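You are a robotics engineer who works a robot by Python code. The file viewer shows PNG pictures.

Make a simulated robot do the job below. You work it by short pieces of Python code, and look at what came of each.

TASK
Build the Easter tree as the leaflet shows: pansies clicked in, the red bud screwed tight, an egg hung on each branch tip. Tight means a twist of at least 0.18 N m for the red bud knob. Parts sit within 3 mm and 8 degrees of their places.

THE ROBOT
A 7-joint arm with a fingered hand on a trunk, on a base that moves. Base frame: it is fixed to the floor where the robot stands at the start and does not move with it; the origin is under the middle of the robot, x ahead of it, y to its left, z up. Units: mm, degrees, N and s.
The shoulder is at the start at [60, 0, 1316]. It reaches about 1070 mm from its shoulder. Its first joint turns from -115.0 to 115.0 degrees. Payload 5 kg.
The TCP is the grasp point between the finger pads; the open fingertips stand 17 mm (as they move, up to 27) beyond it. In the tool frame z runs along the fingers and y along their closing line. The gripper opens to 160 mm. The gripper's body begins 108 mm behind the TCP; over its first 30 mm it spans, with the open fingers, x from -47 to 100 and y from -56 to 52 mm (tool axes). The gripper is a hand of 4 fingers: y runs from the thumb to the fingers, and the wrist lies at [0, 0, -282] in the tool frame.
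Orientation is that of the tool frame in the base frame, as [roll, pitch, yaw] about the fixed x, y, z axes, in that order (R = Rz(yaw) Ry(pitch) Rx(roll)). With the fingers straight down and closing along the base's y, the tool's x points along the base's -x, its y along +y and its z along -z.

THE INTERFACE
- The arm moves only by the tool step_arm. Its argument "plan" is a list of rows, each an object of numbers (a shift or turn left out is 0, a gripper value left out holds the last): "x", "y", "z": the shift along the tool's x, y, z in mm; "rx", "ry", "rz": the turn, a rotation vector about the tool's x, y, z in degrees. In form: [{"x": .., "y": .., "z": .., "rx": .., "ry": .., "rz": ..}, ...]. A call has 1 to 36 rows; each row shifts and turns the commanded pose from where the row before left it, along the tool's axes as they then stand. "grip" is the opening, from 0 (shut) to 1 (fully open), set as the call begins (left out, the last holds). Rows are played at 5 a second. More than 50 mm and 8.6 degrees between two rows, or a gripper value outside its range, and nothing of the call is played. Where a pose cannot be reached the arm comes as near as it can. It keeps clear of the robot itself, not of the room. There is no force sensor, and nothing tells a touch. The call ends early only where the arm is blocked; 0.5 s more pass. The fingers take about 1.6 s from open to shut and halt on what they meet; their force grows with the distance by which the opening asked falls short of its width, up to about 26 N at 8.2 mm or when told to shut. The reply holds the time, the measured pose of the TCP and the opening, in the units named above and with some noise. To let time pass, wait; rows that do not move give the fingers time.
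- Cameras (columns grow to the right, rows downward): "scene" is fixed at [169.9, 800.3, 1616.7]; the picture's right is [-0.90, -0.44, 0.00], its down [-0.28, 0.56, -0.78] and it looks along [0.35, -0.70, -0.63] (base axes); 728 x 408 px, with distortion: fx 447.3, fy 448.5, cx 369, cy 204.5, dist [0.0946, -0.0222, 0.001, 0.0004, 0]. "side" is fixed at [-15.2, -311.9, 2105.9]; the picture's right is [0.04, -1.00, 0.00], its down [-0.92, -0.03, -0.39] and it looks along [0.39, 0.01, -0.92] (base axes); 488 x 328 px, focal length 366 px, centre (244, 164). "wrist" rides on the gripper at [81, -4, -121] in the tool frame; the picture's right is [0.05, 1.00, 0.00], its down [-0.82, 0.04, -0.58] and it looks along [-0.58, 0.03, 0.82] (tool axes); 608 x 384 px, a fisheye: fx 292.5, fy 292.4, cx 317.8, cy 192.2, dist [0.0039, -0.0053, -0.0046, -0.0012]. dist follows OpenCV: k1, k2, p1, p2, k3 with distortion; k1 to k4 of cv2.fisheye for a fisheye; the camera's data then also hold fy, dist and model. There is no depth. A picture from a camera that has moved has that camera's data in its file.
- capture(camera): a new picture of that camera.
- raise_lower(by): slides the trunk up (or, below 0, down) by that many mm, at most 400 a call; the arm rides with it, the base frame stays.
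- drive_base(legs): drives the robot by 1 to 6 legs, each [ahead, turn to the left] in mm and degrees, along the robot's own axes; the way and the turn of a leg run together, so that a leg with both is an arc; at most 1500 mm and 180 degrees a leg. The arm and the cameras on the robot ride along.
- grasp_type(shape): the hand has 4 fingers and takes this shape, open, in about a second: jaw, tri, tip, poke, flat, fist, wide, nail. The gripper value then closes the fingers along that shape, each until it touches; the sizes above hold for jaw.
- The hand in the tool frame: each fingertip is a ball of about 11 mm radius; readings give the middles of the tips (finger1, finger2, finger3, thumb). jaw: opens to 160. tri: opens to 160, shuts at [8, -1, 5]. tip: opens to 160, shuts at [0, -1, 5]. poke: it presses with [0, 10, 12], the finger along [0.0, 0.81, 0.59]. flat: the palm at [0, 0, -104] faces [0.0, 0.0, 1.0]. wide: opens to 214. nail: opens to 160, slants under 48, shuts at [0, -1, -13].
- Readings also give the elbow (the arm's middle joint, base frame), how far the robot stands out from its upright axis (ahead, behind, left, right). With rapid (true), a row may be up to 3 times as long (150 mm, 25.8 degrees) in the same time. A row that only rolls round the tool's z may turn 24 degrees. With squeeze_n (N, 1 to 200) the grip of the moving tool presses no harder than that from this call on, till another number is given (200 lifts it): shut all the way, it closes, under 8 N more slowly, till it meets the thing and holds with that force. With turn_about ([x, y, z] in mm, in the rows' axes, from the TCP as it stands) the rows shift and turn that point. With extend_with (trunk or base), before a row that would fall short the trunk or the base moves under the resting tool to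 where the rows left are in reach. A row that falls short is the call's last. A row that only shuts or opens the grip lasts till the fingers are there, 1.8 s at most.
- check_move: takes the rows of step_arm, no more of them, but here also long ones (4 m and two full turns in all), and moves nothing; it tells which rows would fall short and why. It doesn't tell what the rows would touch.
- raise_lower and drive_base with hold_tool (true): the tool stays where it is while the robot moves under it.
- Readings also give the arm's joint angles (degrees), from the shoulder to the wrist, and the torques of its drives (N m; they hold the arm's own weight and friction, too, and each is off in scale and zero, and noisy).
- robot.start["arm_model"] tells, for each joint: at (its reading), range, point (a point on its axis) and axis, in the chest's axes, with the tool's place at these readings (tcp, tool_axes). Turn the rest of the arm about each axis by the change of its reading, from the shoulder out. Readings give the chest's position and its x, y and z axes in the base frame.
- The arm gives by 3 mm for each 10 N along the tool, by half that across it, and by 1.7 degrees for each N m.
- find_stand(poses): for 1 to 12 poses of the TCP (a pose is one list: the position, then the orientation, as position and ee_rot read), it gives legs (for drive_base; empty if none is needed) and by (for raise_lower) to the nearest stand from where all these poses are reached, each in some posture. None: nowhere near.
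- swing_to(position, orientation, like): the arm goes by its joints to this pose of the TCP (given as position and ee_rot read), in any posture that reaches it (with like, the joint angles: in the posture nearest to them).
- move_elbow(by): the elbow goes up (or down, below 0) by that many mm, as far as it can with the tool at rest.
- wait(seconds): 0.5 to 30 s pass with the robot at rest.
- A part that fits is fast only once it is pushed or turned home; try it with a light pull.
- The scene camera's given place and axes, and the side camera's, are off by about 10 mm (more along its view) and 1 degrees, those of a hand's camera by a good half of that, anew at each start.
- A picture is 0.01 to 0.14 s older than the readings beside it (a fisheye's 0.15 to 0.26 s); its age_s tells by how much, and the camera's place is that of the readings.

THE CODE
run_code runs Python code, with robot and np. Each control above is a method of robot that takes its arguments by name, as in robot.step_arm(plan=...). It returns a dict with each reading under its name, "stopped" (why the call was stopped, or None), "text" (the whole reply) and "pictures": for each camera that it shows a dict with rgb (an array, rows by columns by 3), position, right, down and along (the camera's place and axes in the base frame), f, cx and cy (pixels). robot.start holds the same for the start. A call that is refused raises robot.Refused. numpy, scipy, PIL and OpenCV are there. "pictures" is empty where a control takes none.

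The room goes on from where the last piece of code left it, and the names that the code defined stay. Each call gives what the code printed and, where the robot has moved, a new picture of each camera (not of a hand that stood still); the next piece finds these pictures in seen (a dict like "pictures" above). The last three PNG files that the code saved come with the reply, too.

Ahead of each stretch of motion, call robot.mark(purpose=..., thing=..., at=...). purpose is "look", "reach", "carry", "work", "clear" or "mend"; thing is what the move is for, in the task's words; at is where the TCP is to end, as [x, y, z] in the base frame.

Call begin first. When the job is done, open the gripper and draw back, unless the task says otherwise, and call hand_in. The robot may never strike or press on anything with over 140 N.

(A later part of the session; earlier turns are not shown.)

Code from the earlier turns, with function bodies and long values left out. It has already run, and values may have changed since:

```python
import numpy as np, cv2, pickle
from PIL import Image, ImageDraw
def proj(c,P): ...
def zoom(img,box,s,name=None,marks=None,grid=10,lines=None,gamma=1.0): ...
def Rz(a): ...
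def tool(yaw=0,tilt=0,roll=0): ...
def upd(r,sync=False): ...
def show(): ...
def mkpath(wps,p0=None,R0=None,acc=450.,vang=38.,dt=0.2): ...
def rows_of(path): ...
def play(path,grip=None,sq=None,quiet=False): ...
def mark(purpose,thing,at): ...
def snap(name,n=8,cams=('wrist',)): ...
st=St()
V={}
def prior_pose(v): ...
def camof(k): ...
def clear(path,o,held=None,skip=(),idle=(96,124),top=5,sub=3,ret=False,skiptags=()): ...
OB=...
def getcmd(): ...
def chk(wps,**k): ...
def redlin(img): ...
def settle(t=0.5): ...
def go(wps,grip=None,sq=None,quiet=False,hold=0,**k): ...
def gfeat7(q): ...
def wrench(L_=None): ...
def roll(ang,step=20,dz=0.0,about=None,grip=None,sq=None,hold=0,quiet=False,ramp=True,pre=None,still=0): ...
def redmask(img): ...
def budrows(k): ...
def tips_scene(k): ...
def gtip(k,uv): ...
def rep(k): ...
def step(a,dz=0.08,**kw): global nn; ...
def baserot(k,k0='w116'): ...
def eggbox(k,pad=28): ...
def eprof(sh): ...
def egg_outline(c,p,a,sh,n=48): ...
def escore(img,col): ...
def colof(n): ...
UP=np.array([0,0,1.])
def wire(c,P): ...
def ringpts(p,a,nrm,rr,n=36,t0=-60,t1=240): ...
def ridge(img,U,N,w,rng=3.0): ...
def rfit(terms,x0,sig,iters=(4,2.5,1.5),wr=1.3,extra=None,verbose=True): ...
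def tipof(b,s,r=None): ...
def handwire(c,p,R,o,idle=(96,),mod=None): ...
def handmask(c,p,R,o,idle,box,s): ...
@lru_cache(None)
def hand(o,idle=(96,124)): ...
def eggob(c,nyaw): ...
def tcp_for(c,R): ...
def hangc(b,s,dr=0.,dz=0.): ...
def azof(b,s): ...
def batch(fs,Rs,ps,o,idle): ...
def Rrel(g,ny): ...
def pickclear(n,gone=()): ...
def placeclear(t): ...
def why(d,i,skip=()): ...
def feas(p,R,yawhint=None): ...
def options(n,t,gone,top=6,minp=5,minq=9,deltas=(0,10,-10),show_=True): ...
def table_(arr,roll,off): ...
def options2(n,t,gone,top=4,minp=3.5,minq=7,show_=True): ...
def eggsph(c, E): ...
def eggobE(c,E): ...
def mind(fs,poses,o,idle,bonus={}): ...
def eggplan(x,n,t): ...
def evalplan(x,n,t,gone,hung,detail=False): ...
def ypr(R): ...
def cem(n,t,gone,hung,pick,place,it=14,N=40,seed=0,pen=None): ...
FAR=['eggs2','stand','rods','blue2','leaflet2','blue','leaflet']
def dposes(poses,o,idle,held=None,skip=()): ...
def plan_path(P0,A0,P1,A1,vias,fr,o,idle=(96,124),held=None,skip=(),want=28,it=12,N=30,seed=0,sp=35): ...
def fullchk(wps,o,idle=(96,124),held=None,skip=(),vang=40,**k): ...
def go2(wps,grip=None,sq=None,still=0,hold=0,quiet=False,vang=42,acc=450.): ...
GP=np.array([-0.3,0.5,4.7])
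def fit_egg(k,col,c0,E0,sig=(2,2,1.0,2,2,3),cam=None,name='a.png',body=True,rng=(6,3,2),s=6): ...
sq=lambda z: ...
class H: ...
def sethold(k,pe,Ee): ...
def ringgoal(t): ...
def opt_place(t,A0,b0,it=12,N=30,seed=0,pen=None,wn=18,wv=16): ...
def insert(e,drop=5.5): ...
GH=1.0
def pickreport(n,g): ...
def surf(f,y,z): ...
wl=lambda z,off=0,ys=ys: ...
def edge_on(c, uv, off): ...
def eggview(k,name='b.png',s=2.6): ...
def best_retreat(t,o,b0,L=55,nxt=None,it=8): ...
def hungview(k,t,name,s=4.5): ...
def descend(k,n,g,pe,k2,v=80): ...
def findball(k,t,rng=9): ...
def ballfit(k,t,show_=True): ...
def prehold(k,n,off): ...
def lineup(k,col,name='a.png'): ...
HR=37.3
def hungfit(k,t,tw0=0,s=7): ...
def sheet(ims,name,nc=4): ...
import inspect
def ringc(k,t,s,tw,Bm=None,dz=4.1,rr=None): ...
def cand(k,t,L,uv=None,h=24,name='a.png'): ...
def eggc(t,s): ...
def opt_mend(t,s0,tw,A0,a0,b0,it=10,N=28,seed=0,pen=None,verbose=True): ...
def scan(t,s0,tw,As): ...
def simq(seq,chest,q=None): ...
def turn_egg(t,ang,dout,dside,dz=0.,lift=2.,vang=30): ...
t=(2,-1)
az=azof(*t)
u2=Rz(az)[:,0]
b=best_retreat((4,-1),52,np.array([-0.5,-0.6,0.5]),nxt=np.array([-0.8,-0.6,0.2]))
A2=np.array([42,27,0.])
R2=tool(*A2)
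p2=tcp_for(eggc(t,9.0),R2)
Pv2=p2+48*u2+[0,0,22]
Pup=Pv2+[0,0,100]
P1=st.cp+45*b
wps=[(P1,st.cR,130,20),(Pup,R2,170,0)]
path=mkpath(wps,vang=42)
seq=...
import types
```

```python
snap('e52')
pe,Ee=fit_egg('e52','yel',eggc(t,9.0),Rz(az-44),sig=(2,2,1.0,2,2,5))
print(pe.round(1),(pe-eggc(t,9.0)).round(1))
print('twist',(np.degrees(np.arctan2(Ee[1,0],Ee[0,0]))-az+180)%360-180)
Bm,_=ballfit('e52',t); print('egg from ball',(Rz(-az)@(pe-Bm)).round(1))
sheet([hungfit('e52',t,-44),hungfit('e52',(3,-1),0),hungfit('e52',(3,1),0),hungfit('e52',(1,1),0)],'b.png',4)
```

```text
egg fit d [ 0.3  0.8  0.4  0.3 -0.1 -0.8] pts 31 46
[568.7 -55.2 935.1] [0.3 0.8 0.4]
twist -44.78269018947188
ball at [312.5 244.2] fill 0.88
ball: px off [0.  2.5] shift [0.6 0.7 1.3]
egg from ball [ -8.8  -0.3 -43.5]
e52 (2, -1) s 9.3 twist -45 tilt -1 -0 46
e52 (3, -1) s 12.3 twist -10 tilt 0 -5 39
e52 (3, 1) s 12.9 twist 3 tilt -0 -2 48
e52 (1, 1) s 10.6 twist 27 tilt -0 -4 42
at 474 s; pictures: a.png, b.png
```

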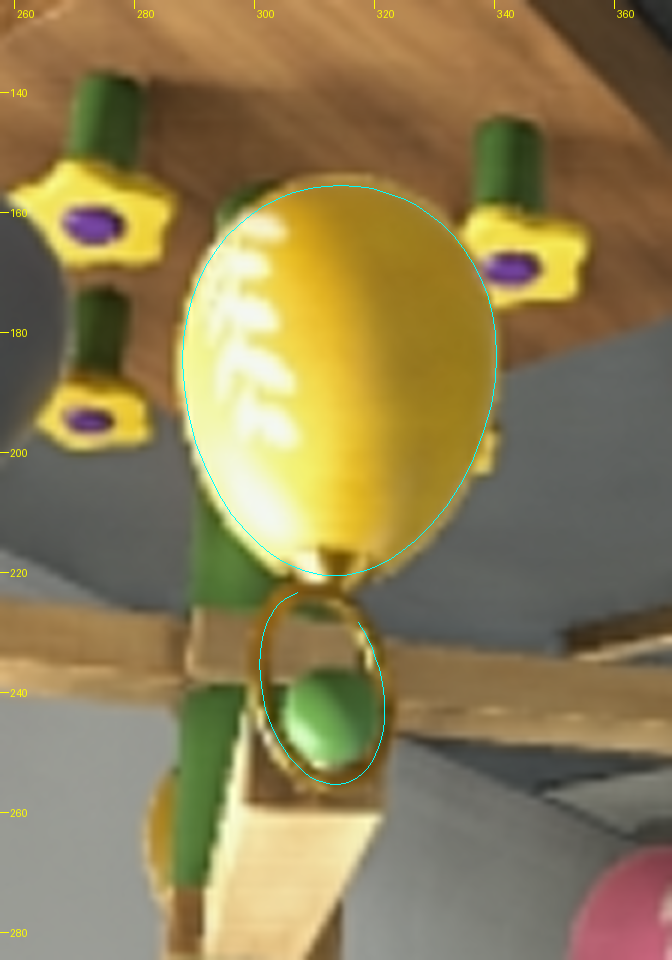

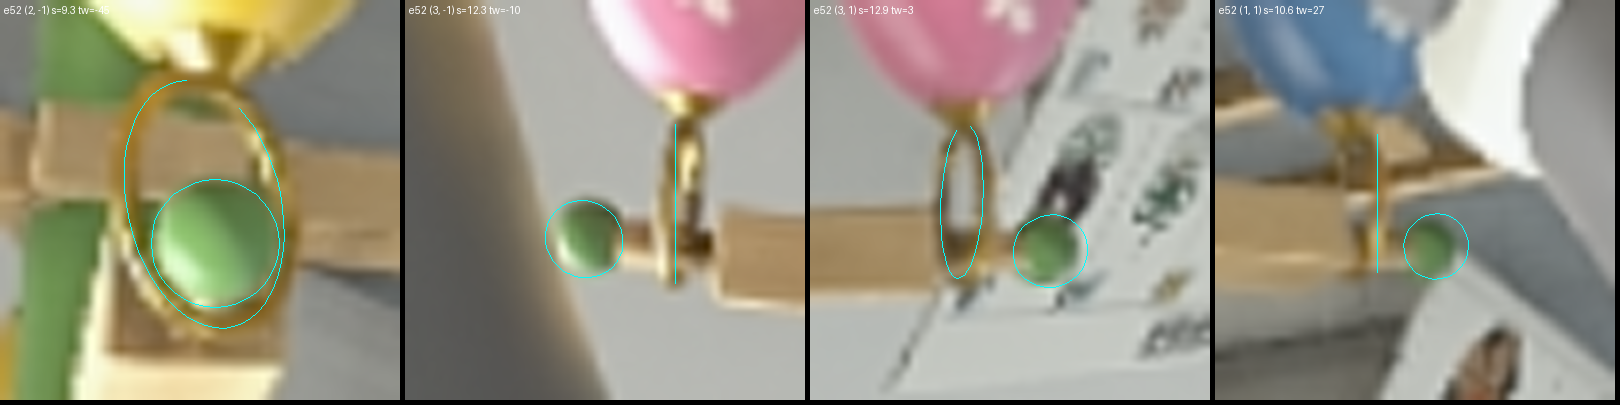

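```python
R0=tool(*A2); p0=tcp_for(pe,R0)+[0,0,-0.3]
a=st.cp-p0; a/=np.linalg.norm(a)
OB['hung2-1']=eggob(pe,az-45)
wps=[(p0+14*a,R0,110,8),(p0,R0,50,0)]
path=mkpath(wps,vang=42); clear(path,52,top=4,sub=2); ck=chk(wps,vang=42); print(ck)
if ck=='ok':
    mark('mend','yellow egg hanging twisted',p0)
    go2(wps,hold=2)
    snap('e53')
    pe2,Ee2=fit_egg('e53','yel',pe,Ee,sig=(1.5,1.5,1.0,2,2,5))
    pa,Ra=prior_pose(V['e53']); print('egg in tool',(Ra.T@(pe2-pa)).round(1),'want',(GP-Ra.T@[0,0,GH]).round(1))
    print('twist',(np.degrees(np.arctan2(Ee2[1,0],Ee2[0,0]))-az+180)%360-180)
    Bm,_=ballfit('e53',t); print('egg from ball',(Rz(-az)@(pe2-Bm)).round(1))
    sheet([hungfit('e53',t,-45)],'b.png',1)
```

```text
clear [(7.3, 'hung2-1', 'ftip', np.float64(1.0)), (32.0, 'br4', 'box2', np.float64(1.0)), (32.4, 'br2', 'td', np.float64(0.88)), (38.4, 'hung4-1', 'palm', np.float64(1.0))]
ok
t 475.2 stopped None pos [566.6, -57.2, 940.9] cmd [567.3 -57.2 939.9] dp [-0.7 -0.   1. ] drot [ 0.13  0.25 -0.16]
  open 51.9 tip tips [[29.4, 124.3, -14.6], [-0.3, 36.2, 5.5], [-29.9, 122.5, -12.5], [0.5, -38.3, 3.6]]
  q [19.6, 25.5, -3.3, 134.9, 67.4, 30.7, 127.3] tau [2.31, -28.12, 2.86, -4.14, 0.27, 0.8, 0.1] elbow [321.9, -68.5, 1546.8] chest [69.0, 0.1, 1214.7]
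egg fit d [-0.1 -0.8  0.5 -0.  -0.2  1.8] pts 42 44
egg in tool [0.  0.1 5.1] want [0.2 0.5 5.6]
twist -42.980904503846915
ball at [321.2 261.7] fill 0.82
ball: px off [-1.  4.] shift [0.9 0.4 1.5]
egg from ball [ -8.2  -0.2 -43.2]
e53 (2, -1) s 9.2 twist -42 tilt -3 1 48
at 475 s; pictures: scene, wrist, side, a.png, b.png
```

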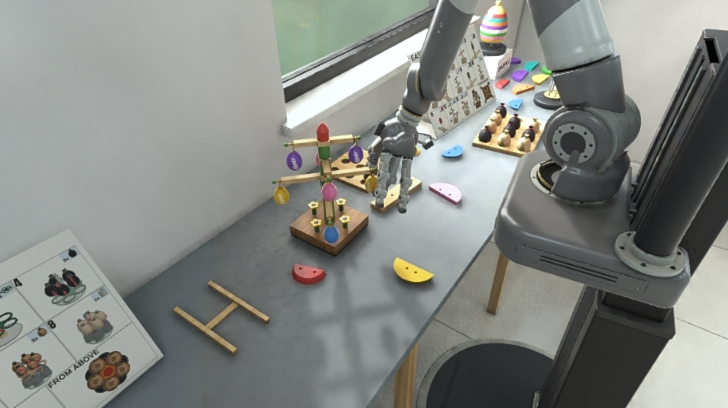

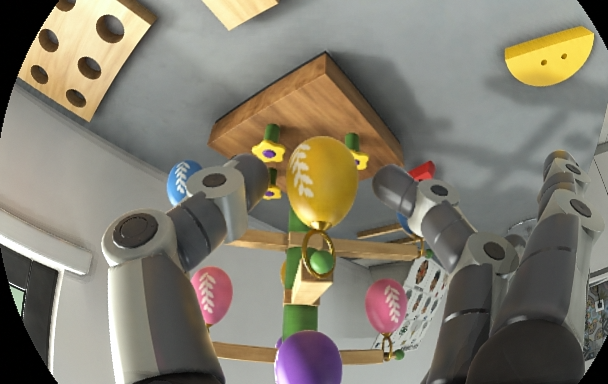

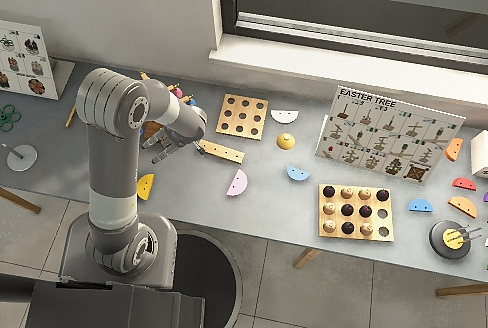

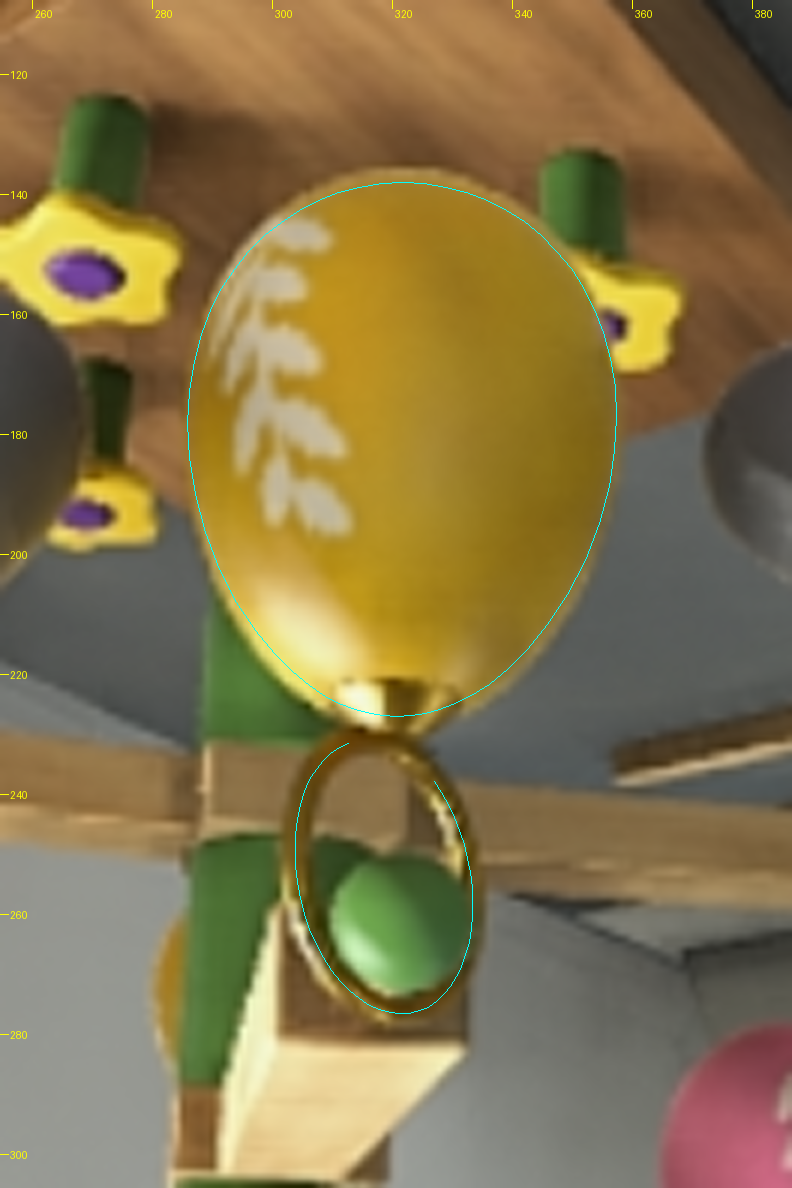

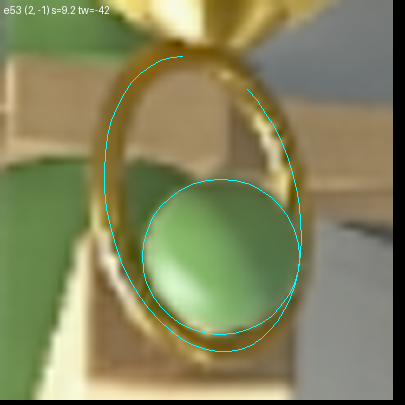

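```python
play([(st.cp,st.cR)]*5,0,8)
snap('e54')
pe3,Ee3=fit_egg('e54','yel',pe2,Ee2,sig=(1.5,1.5,1.0,3,3,6))
pa,Ra=prior_pose(V['e54']); print('egg in tool',(Ra.T@(pe3-pa)).round(1))
print('twist',(np.degrees(np.arctan2(Ee3[1,0],Ee3[0,0]))-az+180)%360-180, 'axis',Ee3[:,2].round(3))
Bm,_=ballfit('e54',t); print('egg from ball',(Rz(-az)@(pe3-Bm)).round(1),'ring',(Rz(-az)@(pe3+HR*Ee3[:,2]-Bm)).round(1))
sheet([hungfit('e54',t,-44)],'b.png',1)
path=turn_egg(t,44,-2.3,0,lift=3.); print(dposes(path,34,(96,124),skip=('hung2-1',)).round(0)); clear(path,34,skip=('hung2-1',))
print(robot.check_move(plan=rows_of(path))['text'][:200])
```

```text
t 477.1 stopped None pos [566.5, -57.2, 940.8] cmd [567.3 -57.2 939.9] dp [-0.8 -0.   0.9] drot [ 0.13  0.25 -0.16]
  open 31.9 tip tips [[30.3, 106.3, -0.8], [0.1, 26.4, 6.1], [-30.3, 105.1, -0.1], [-0.7, -29.3, 3.2]]
  q [19.7, 25.5, -3.3, 134.9, 67.5, 30.7, 127.2] tau [1.32, -28.41, 2.47, -4.51, 0.25, 0.86, 0.08] elbow [321.9, -68.5, 1546.8] chest [69.0, 0.1, 1214.7]
egg fit d [-0.3 -0.8  1.1  0.6  0.  -1.2] pts 43 42
egg in tool [ 0.1 -0.4  3.7]
twist -44.18809438287278 axis [-0.004 -0.015  1.   ]
ball at [320.  262.4] fill 0.82
ball: px off [-2.   4.5] shift [1.3 0.2 1.7]
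egg from ball [ -7.3  -0.1 -42.3] ring [-6.9  0.2 -5. ]
e54 (2, -1) s 9.3 twist -43 tilt -1 0 45
[26. 24. 24. 23. 22. 22. 21. 19. 18. 16. 18. 18. 18.]
clear [(15.9, 'br2', 'td', np.float64(0.75)), (25.1, 'hung4-1', 'palm', np.float64(0.83)), (26.2, 'br4', 'palm', np.float64(0.75)), (45.4, 'hung3-1', 'tm', np.float64(0.83)), (61.0, 'br3', 'tm', np.float64(0.75))]
every row is in reach
fingertips at the last pose, as now bent (base frame): [[463.0, -76.0, 927.0], [545.0, -52.0, 935.0], [468.0, -22.0, 954.0], [600.0, -56.0, 936.0]]
at 477 s; pictures: scene, wrist, side, a.png, b.png
```

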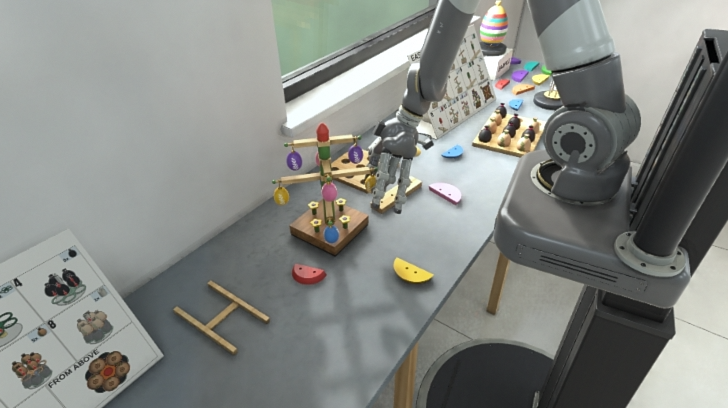

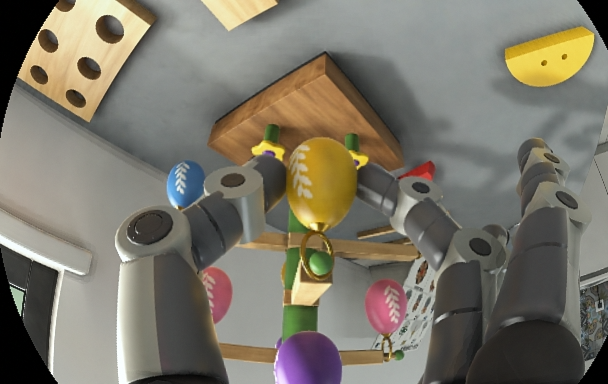

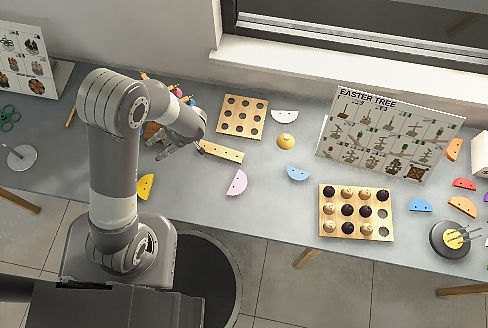

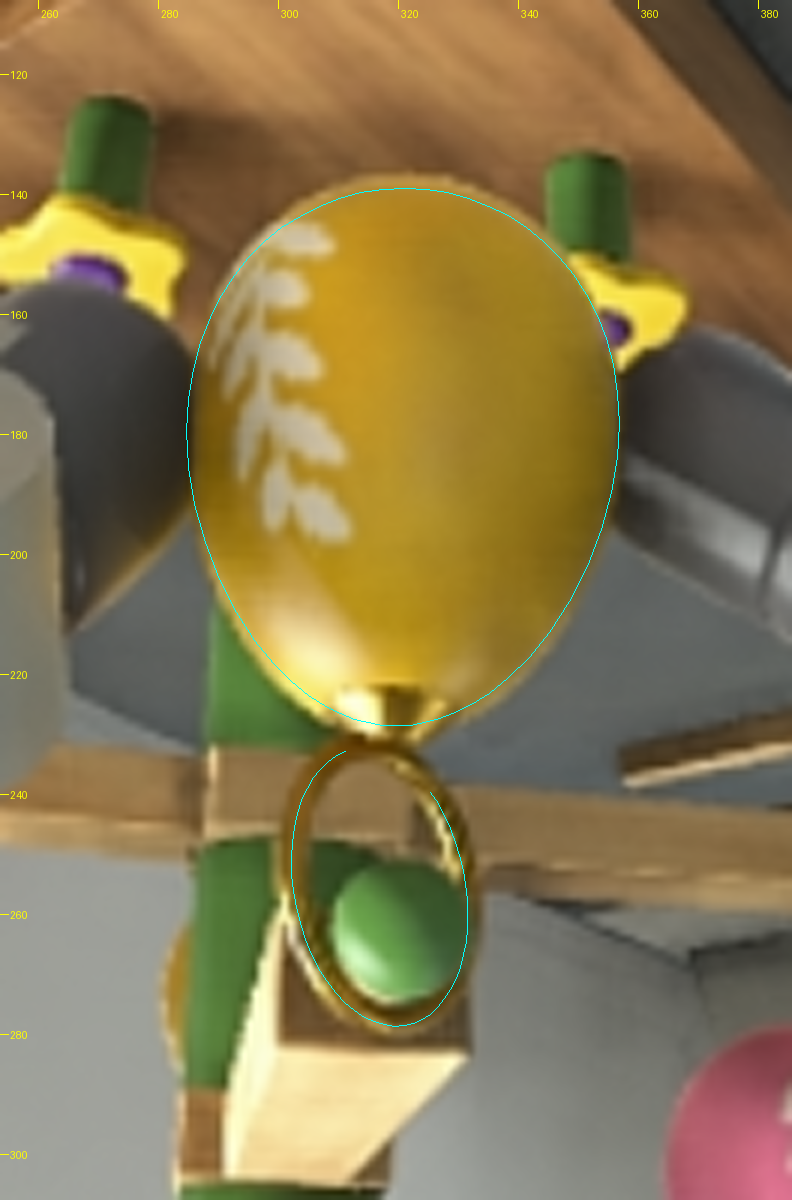

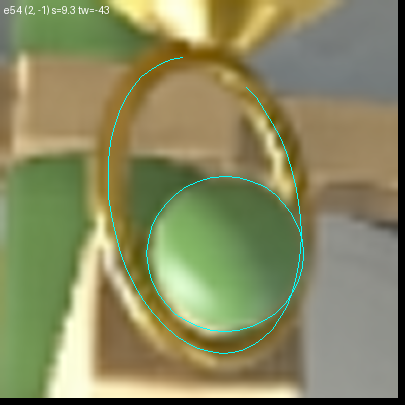

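```python
u=Rz(az)[:,0]; v=np.cross(UP,u)
g=st.cp+st.cR@GP; R0=st.cR.copy(); d=-2.3*u
path=[(st.cp.copy(),R0)]
fs=[0,0.04,0.13,0.25,0.38,0.51,0.64,0.77,0.88,0.96,1,1,1,1]; zs=[2.5]*11+[0,0,0]
for f,z in zip(fs,zs):
    R=Rz(44*f)@R0; path.append((g+min(1,2*f)*d+z*UP-R@GP,R))
play(path,None,None)
snap('e55')
pe4,Ee4=fit_egg('e55','yel',pe3+d,Rz(44)@Ee3,sig=(1.5,1.5,1.0,3,3,6))
print('twist',(np.degrees(np.arctan2(Ee4[1,0],Ee4[0,0]))-az+180)%360-180, 'axis',Ee4[:,2].round(3))
Bm,_=ballfit('e55',t); print('egg from ball',(Rz(-az)@(pe4-Bm)).round(1),'ring',(Rz(-az)@(pe4+HR*Ee4[:,2]-Bm)).round(1))
sheet([hungfit('e55',t,0)],'b.png',1)
```

```text
t 480.1 stopped None pos [571.3, -57.0, 940.5] cmd [570.9 -56.2 939.9] dp [ 0.4 -0.8  0.6] drot [-0.1   0.01 -0.1 ]
  open 31.8 tip tips [[30.0, 95.3, 5.2], [0.1, 26.4, 6.1], [-30.2, 95.8, 4.9], [-0.7, -29.3, 3.2]]
  q [19.3, 33.6, -4.6, 117.7, 26.3, 53.9, 113.7] tau [1.75, -34.78, 1.98, -5.21, 0.32, 0.87, 0.18] elbow [359.7, -86.3, 1517.5] chest [69.0, 0.1, 1214.7]
egg fit d [ 1.8 -1.1  0.7  0.3 -0.4 -1.3] pts 42 41
twist -1.496897312461897 axis [-0.001 -0.02   1.   ]
ball at [342.2 263.4] fill 0.77
ball: px off [0. 4.] shift [-0.1  0.9  1.5]
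egg from ball [-11.    3.2 -41.5] ring [-10.5   3.8  -4.2]
e55 (2, -1) s 13.6 twist 1 tilt 0 0 42
at 480 s; pictures: scene, wrist, side, a.png, b.png
```

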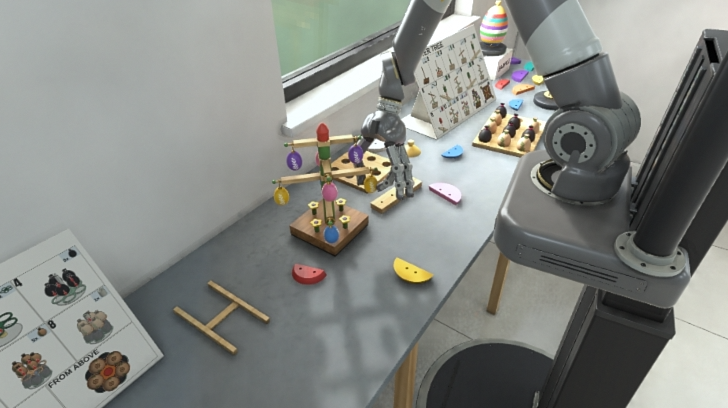

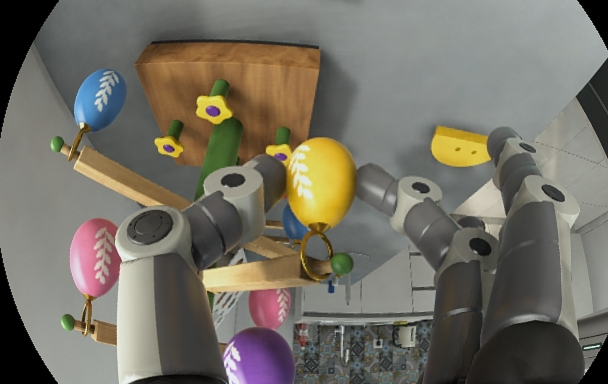

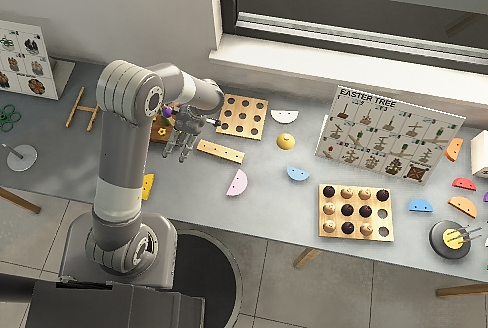

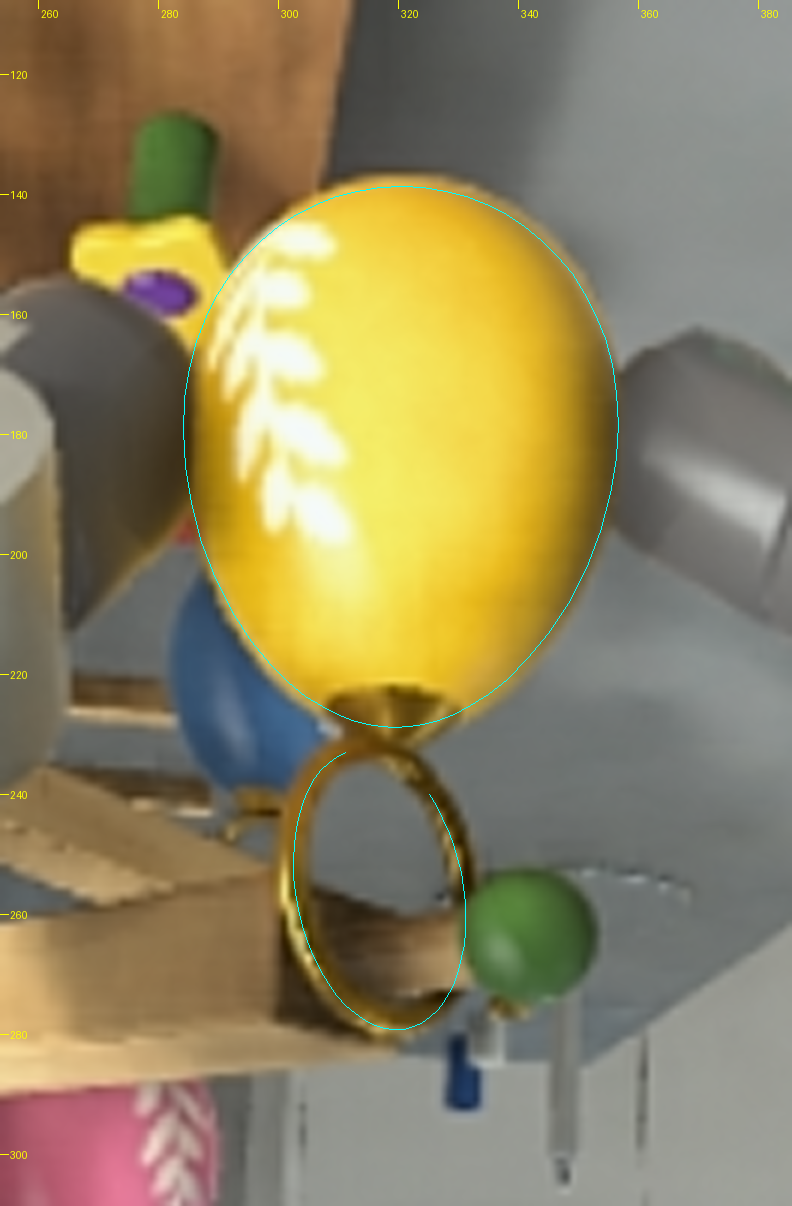

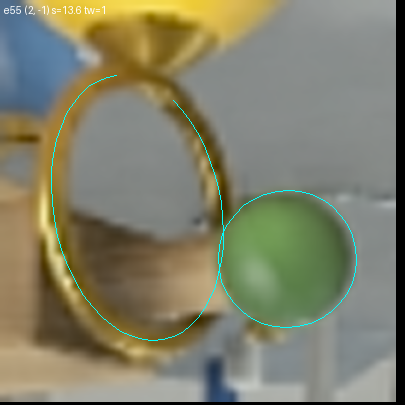

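```python
pc=st.cp-1.4*v+0.7*u
play([(st.cp,st.cR),(pc,st.cR),(pc,st.cR)],None,None)
mark('clear','yellow egg',st.cp)
play([(st.cp,st.cR)]*4,52/160,None)
snap('e56')
pe5,Ee5=fit_egg('e56','yel',pe4-1.4*v+0.7*u,Ee4,sig=(1.5,1.5,1.0,3,3,6))
print('twist',(np.degrees(np.arctan2(Ee5[1,0],Ee5[0,0]))-az+180)%360-180, 'axis',Ee5[:,2].round(3))
Bm,_=ballfit('e56',t); print('egg from ball',(Rz(-az)@(pe5-Bm)).round(1))
sheet([hungfit('e56',t,0),hungfit('e56',(1,-1),6),hungfit('e56',(3,-1),0)],'b.png',3)
OB['hung2-1']=eggob(eggc(t,11.5),az)
```

```text
t 480.8 stopped None pos [570.8, -56.0, 938.9] cmd [569.5 -55.5 939.9] dp [ 1.3 -0.5 -1. ] drot [-0.1   0.01 -0.1 ]
  open 31.8 tip tips [[30.0, 95.3, 5.2], [0.1, 26.4, 6.1], [-30.2, 95.8, 4.9], [-0.7, -29.3, 3.2]]
  q [19.2, 33.5, -4.6, 118.0, 26.5, 53.6, 113.6] tau [1.32, -33.55, 2.02, -5.72, 0.23, 1.07, 0.16] elbow [360.8, -82.3, 1517.1] chest [69.1, -0.0, 1214.7]
t 482.8 stopped None pos [570.8, -55.9, 938.9] cmd [569.5 -55.5 939.9] dp [ 1.3 -0.4 -1. ] drot [-0.1   0.01 -0.1 ]
  open 51.1 tip tips [[29.8, 120.7, -11.0], [-0.1, 35.7, 5.9], [-29.9, 124.8, -14.8], [-0.1, -38.9, 4.2]]
  q [19.2, 33.5, -4.6, 118.0, 26.5, 53.6, 113.6] tau [1.47, -34.26, 2.5, -5.65, 0.32, 0.91, 0.09] elbow [360.8, -82.3, 1517.1] chest [69.0, 0.1, 1214.7]
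egg fit d [ 1.5 -2.4  0.2 -0.6 -1.8 -1.2] pts 49 39
twist -2.682233982563048 axis [-0.032 -0.01   0.999]
ball at [338.9 263.5] fill 0.76
ball: px off [-0.5  3.5] shift [0.2 0.8 1.3]
egg from ball [ -9.9   4.4 -41.1]
e56 (2, -1) s 12.7 twist -1 tilt -2 -1 47
e56 (1, -1) s 13.6 twist 2 tilt -1 -1 44
e56 (3, -1) s 12.3 twist -0 tilt 0 1 47
at 483 s; pictures: scene, wrist, side, a.png, b.png
```

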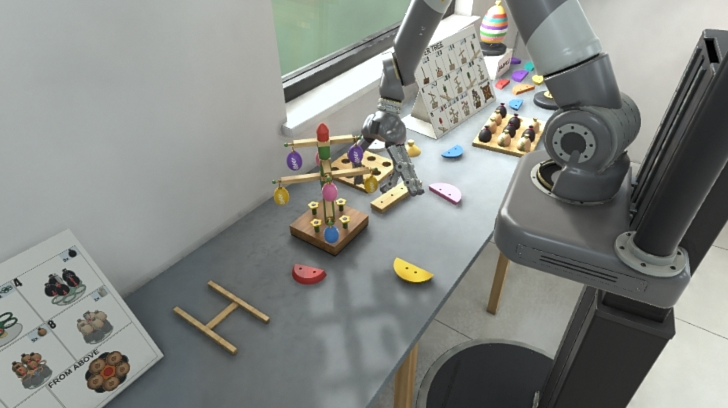

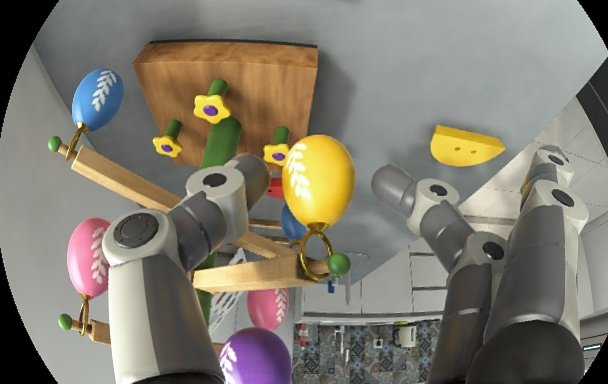

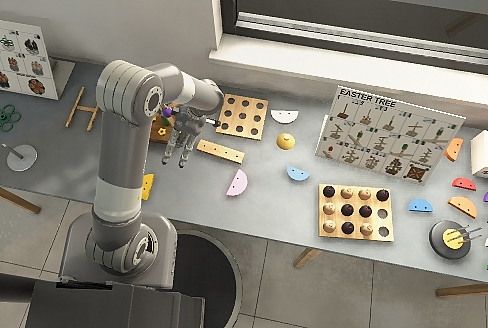

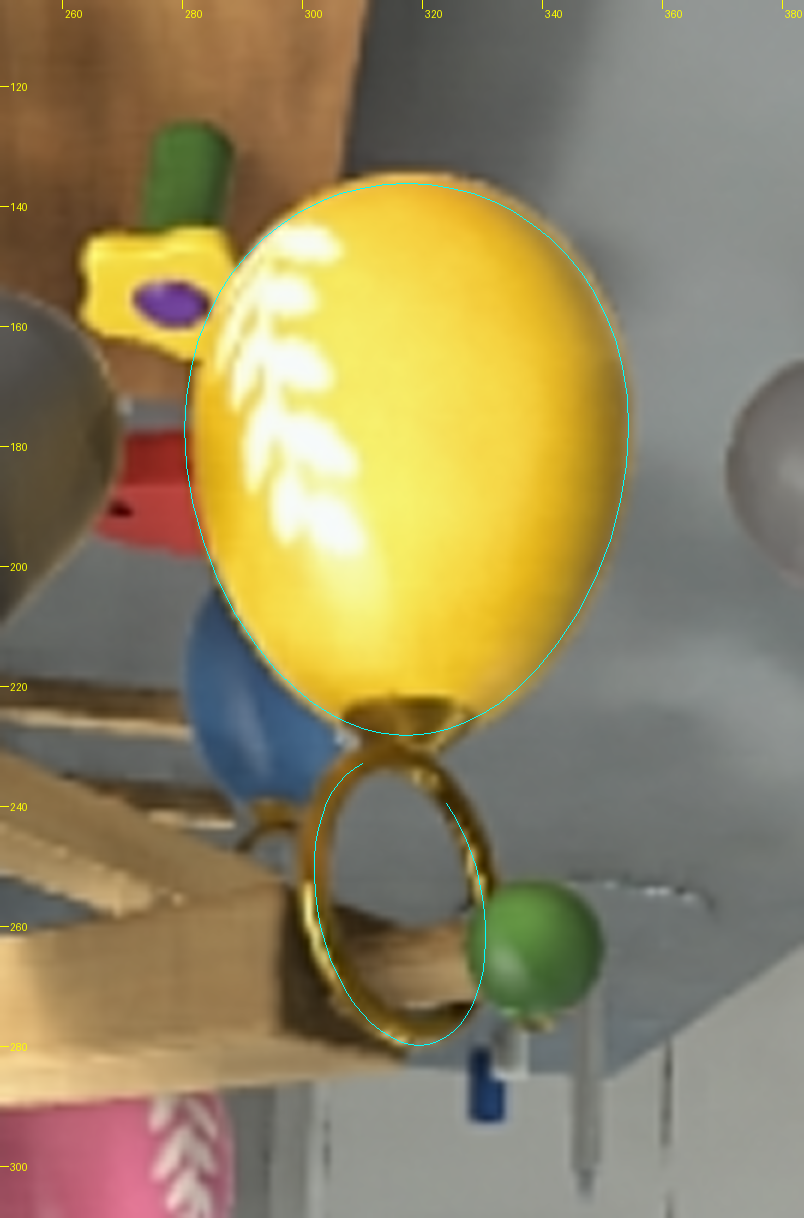

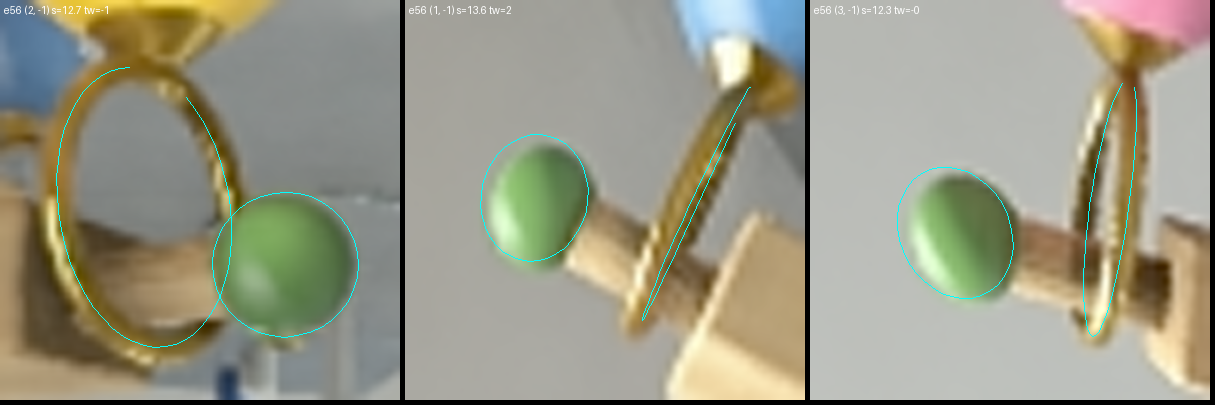

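```python
b=best_retreat((2,-1),52,np.array([-0.3,-0.9,0.3]),nxt=np.array([-0.4,-0.8,0.4]))
P1=st.cp+70*b; Pf=np.array([545,-185,1040.]); Af=np.array([80,18,0.]); Rf=tool(*Af)
w1=[(P1,st.cR,140,0)]; path1=mkpath(w1,vang=42); print(dposes(path1,52,(96,124)).round(0),P1)
path2=mkpath([(Pf,Rf,180,0)],p0=P1,R0=st.cR,vang=42); print(dposes(path2,160,(124,)).round(0), dposes(path2,100,(124,)).round(0)); clear(path2,160,idle=(124,))
print(chk(w1+[(Pf,Rf,180,0)],vang=42))
```

```text
retreat [-0.02 -0.82  0.58] [ 9.  11.7 15.9 23.  34.9] [(20.8, 'br2', 'td'), (24.5, 'hung4-1', 'palm'), (26.4, 'br4', 'box2')]
[ 7.  8. 14. 27. 35. 39.] [ 567.96145296 -112.75919878  980.17155644]
[ 54.  61.  82. 115. 136. 142.] [ 54.  59.  76. 103. 123. 130.]
clear [(54.0, 'hung3-1', 'ttip', np.float64(0.0)), (63.7, 'br1', 'ttip', np.float64(0.0)), (65.6, 'hung1-1', 'ttip', np.float64(0.0)), (76.8, 'br3', 'td', np.float64(0.0)), (77.9, 'br2', 'ftip', np.float64(0.0))]
ok
at 483 s; pictures: scene, wrist, side
```

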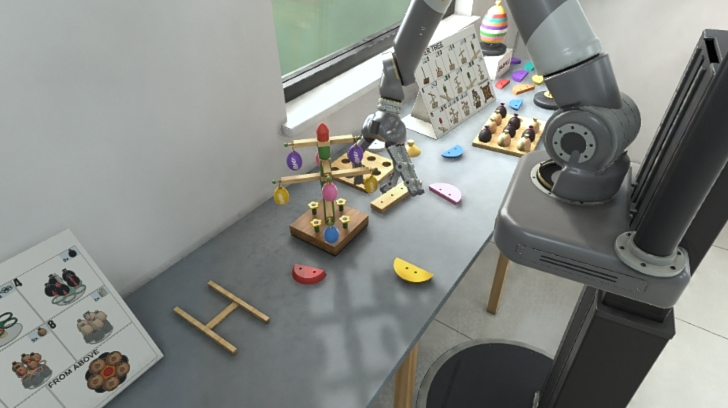

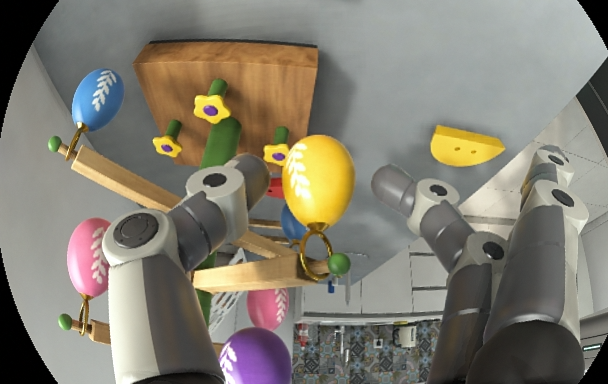

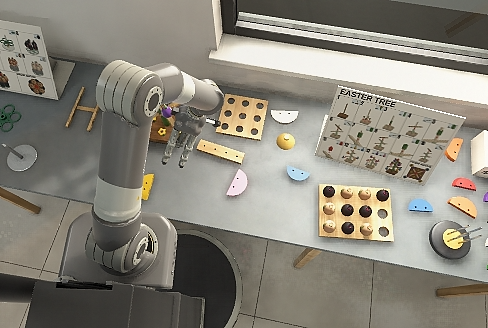

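```python
Pf=np.array([560,-190,1045.])
path2=mkpath([(Pf,Rf,180,0)],p0=P1,R0=st.cR,vang=42)
print([(round(float(v_[0])),v_[1],v_[2]) for v_ in sorted(mind({k:OB[k] for k in FAR},path2,160,(124,)))[:3]])
mark('clear','yellow egg and the tree',Pf)
go2(w1,quiet=True)
go2([(Pf,Rf,180,0)],grip=1.0,hold=1)
snap('fin',cams=('wrist','scene','side'))
zoom(V['fin']['rgb'],(130,60,430,384),3.4,'a.png',grid=0,gamma=0.85)
zoom(V['fin_scene']['rgb'],(260,110,400,265),7,'b.png',grid=0)
```

```text
[(309, 'blue', 'cam'), (312, 'leaflet', 'cam'), (399, 'eggs2', 'cam')]
t 485.8 stopped None pos [561.2, -190.8, 1043.5] cmd [ 560. -190. 1045.] dp [ 1.2 -0.8 -1.5] drot [ 0.02  0.09 -0.07]
  open 159.5 tip tips [[30.2, 124.3, -15.0], [0.3, 91.0, 6.1], [-29.9, 124.8, -14.8], [0.0, -92.7, 3.6]]
  q [22.1, 23.8, -13.9, 110.6, 7.9, 67.0, 120.2] tau [1.33, -32.42, 1.4, -7.42, 0.31, 0.57, 0.12] elbow [304.0, -79.0, 1554.0] chest [68.9, -0.1, 1214.9]
at 486 s; pictures: scene, wrist, side, a.png, b.png
```

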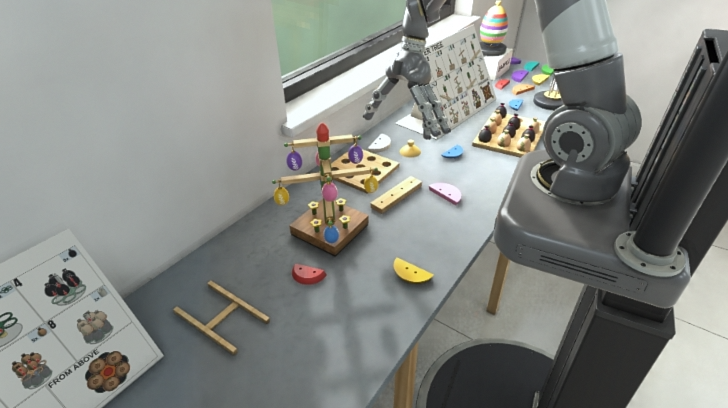

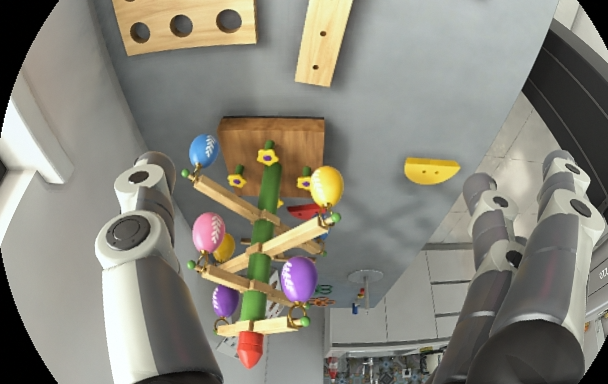

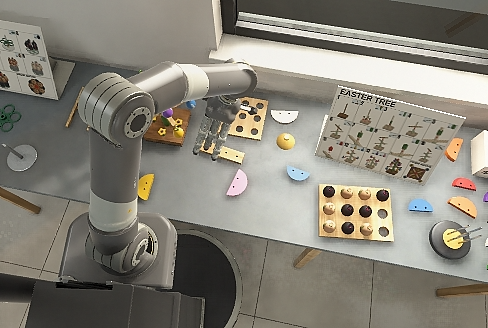

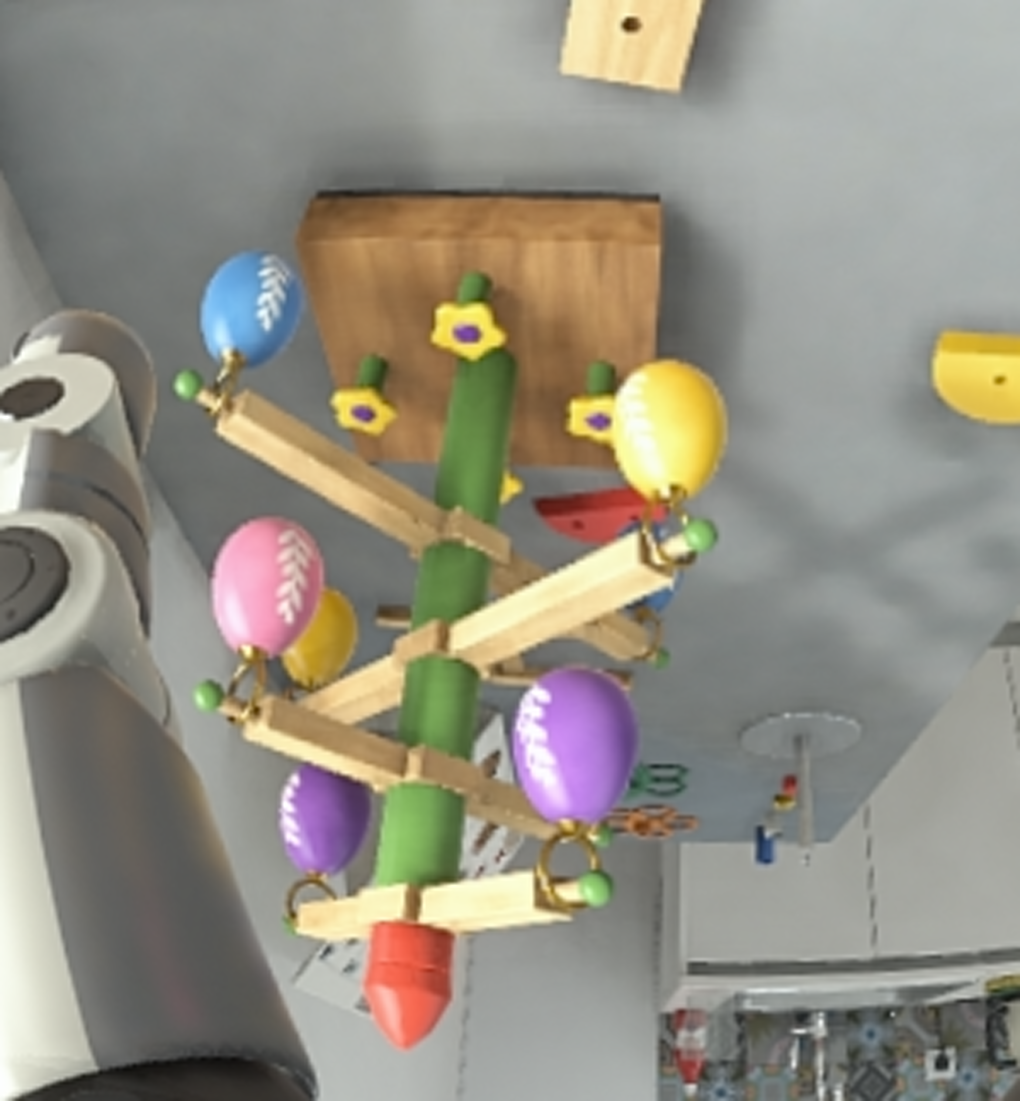

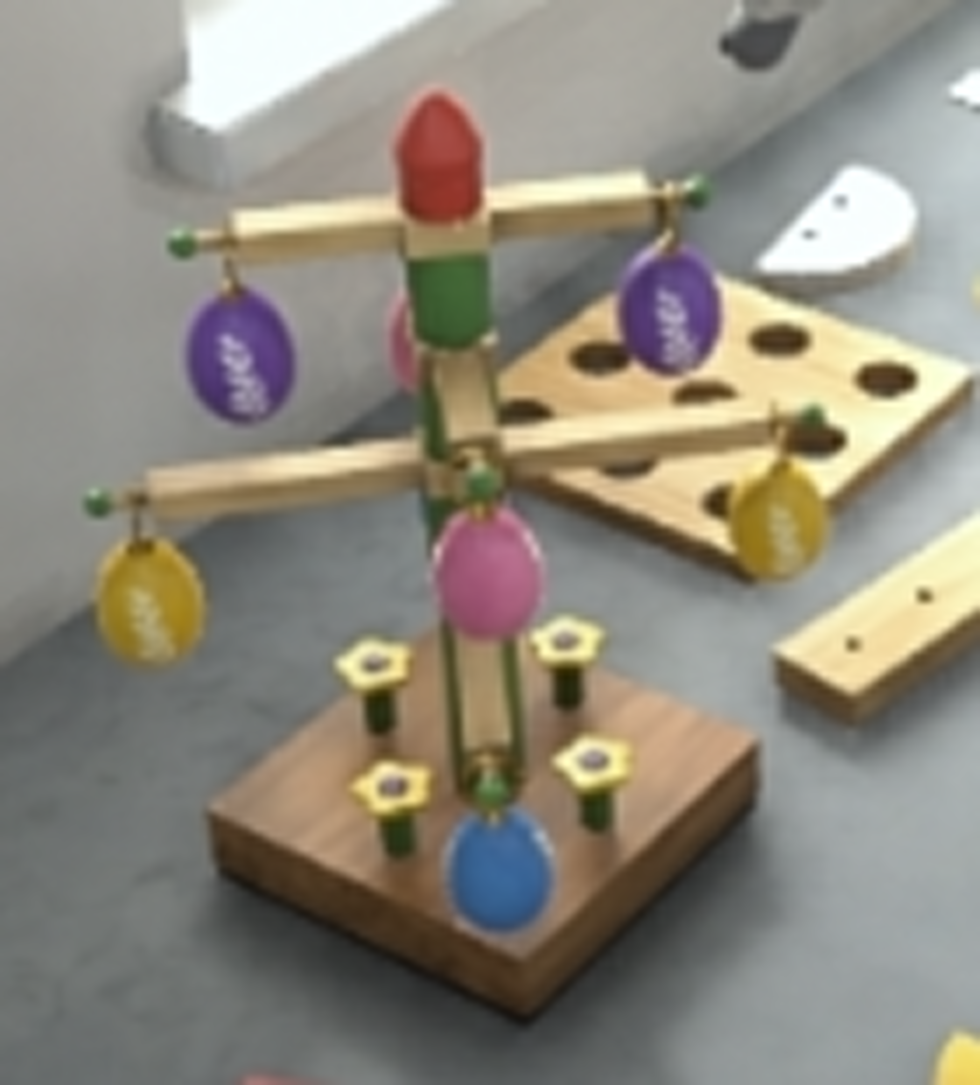

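```python
snap('fin',n=16,cams=('wrist','scene','side'))
ims=[hungfit('fin',t_,0) for t_ in [(2,-1),(4,-1),(3,-1),(1,-1)]]
sheet(ims,'a.png',4)
cs=robot.start['pictures']['scene']; img=V['fin_scene']['rgb'].astype(np.float32)
S0=robot.start['pictures']['scene']['rgb']; D0=robot.start['pictures']['side']['rgb']
W=Image.new('RGB',(728*2,408+328)); 
for im_,xy in ((S0,(0,0)),(V['fin_scene']['rgb'],(728,0)),(D0,(0,408)),(V['fin_side']['rgb'],(728,408))): W.paste(Image.fromarray(np.clip(im_,0,255).astype(np.uint8)),xy)
W.save('b.png')
# egg centre against ball in the scene picture, branches 2 and 4
def cent(sc,uv,r):
    x0,y0=int(uv[0])-r-1,int(uv[1])-r-1; sub=sc[y0:y0+2*r+3,x0:x0+2*r+3]; yy,xx=np.mgrid[:sub.shape[0],:sub.shape[1]]; m=np.hypot(xx+x0-uv[0],yy+y0-uv[1])<=r; w=np.clip(sub,0,None)*m
    return np.array([(w*(xx+x0)).sum(),(w*(yy+y0)).sum()])/w.sum()
R_,G_,B_=img[...,0],img[...,1],img[...,2]
gs=G_-np.maximum(R_,B_)-3
z2s=lambda x,y:np.array([260+x/7-0.5,110+y/7-0.5])
ims=[]
for t_,bz,ez,sc in (((4,1),(181,243),(241,355),np.clip(B_-G_-15,0,30)),((4,-1),(696,190),(669,308),np.clip(B_-G_-15,0,30)),((2,1),(97,502),(150,602),np.clip(R_-B_-25,0,40))):
    ub=cent(gs,z2s(*bz),3); ue=cent(sc,z2s(*ez),11)
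    pb=proj(cs,tipof(*t_))[0]; e1=proj(cs,eggc(t_,11.5))[0]; e2=proj(cs,eggc(t_,12.5))[0]; dd=e2-e1
    print(t_,'s from the scene picture %.1f'%(11.5+((ue-ub)-(e1-pb))[0]/dd[0]), ((ue-ub)-(e1-pb)).round(2), dd.round(2))
```

```text
fin (2, -1) s 16.2 twist -2 tilt -2 -13 37
fin (4, -1) s 10.5 twist 3 tilt 0 -2 44
fin (3, -1) s 12.8 twist -1 tilt -0 -2 43
fin (1, -1) s 3.5 twist 3 tilt -0 2 25
(4, 1) s from the scene picture 15.5 [1.68 0.38] [ 0.42 -0.04]
(4, -1) s from the scene picture 11.6 [-0.03  0.52] [-0.4   0.04]
(2, 1) s from the scene picture 13.9 [0.95 0.7 ] [ 0.4  -0.05]
at 486 s; pictures: a.png, b.png
```

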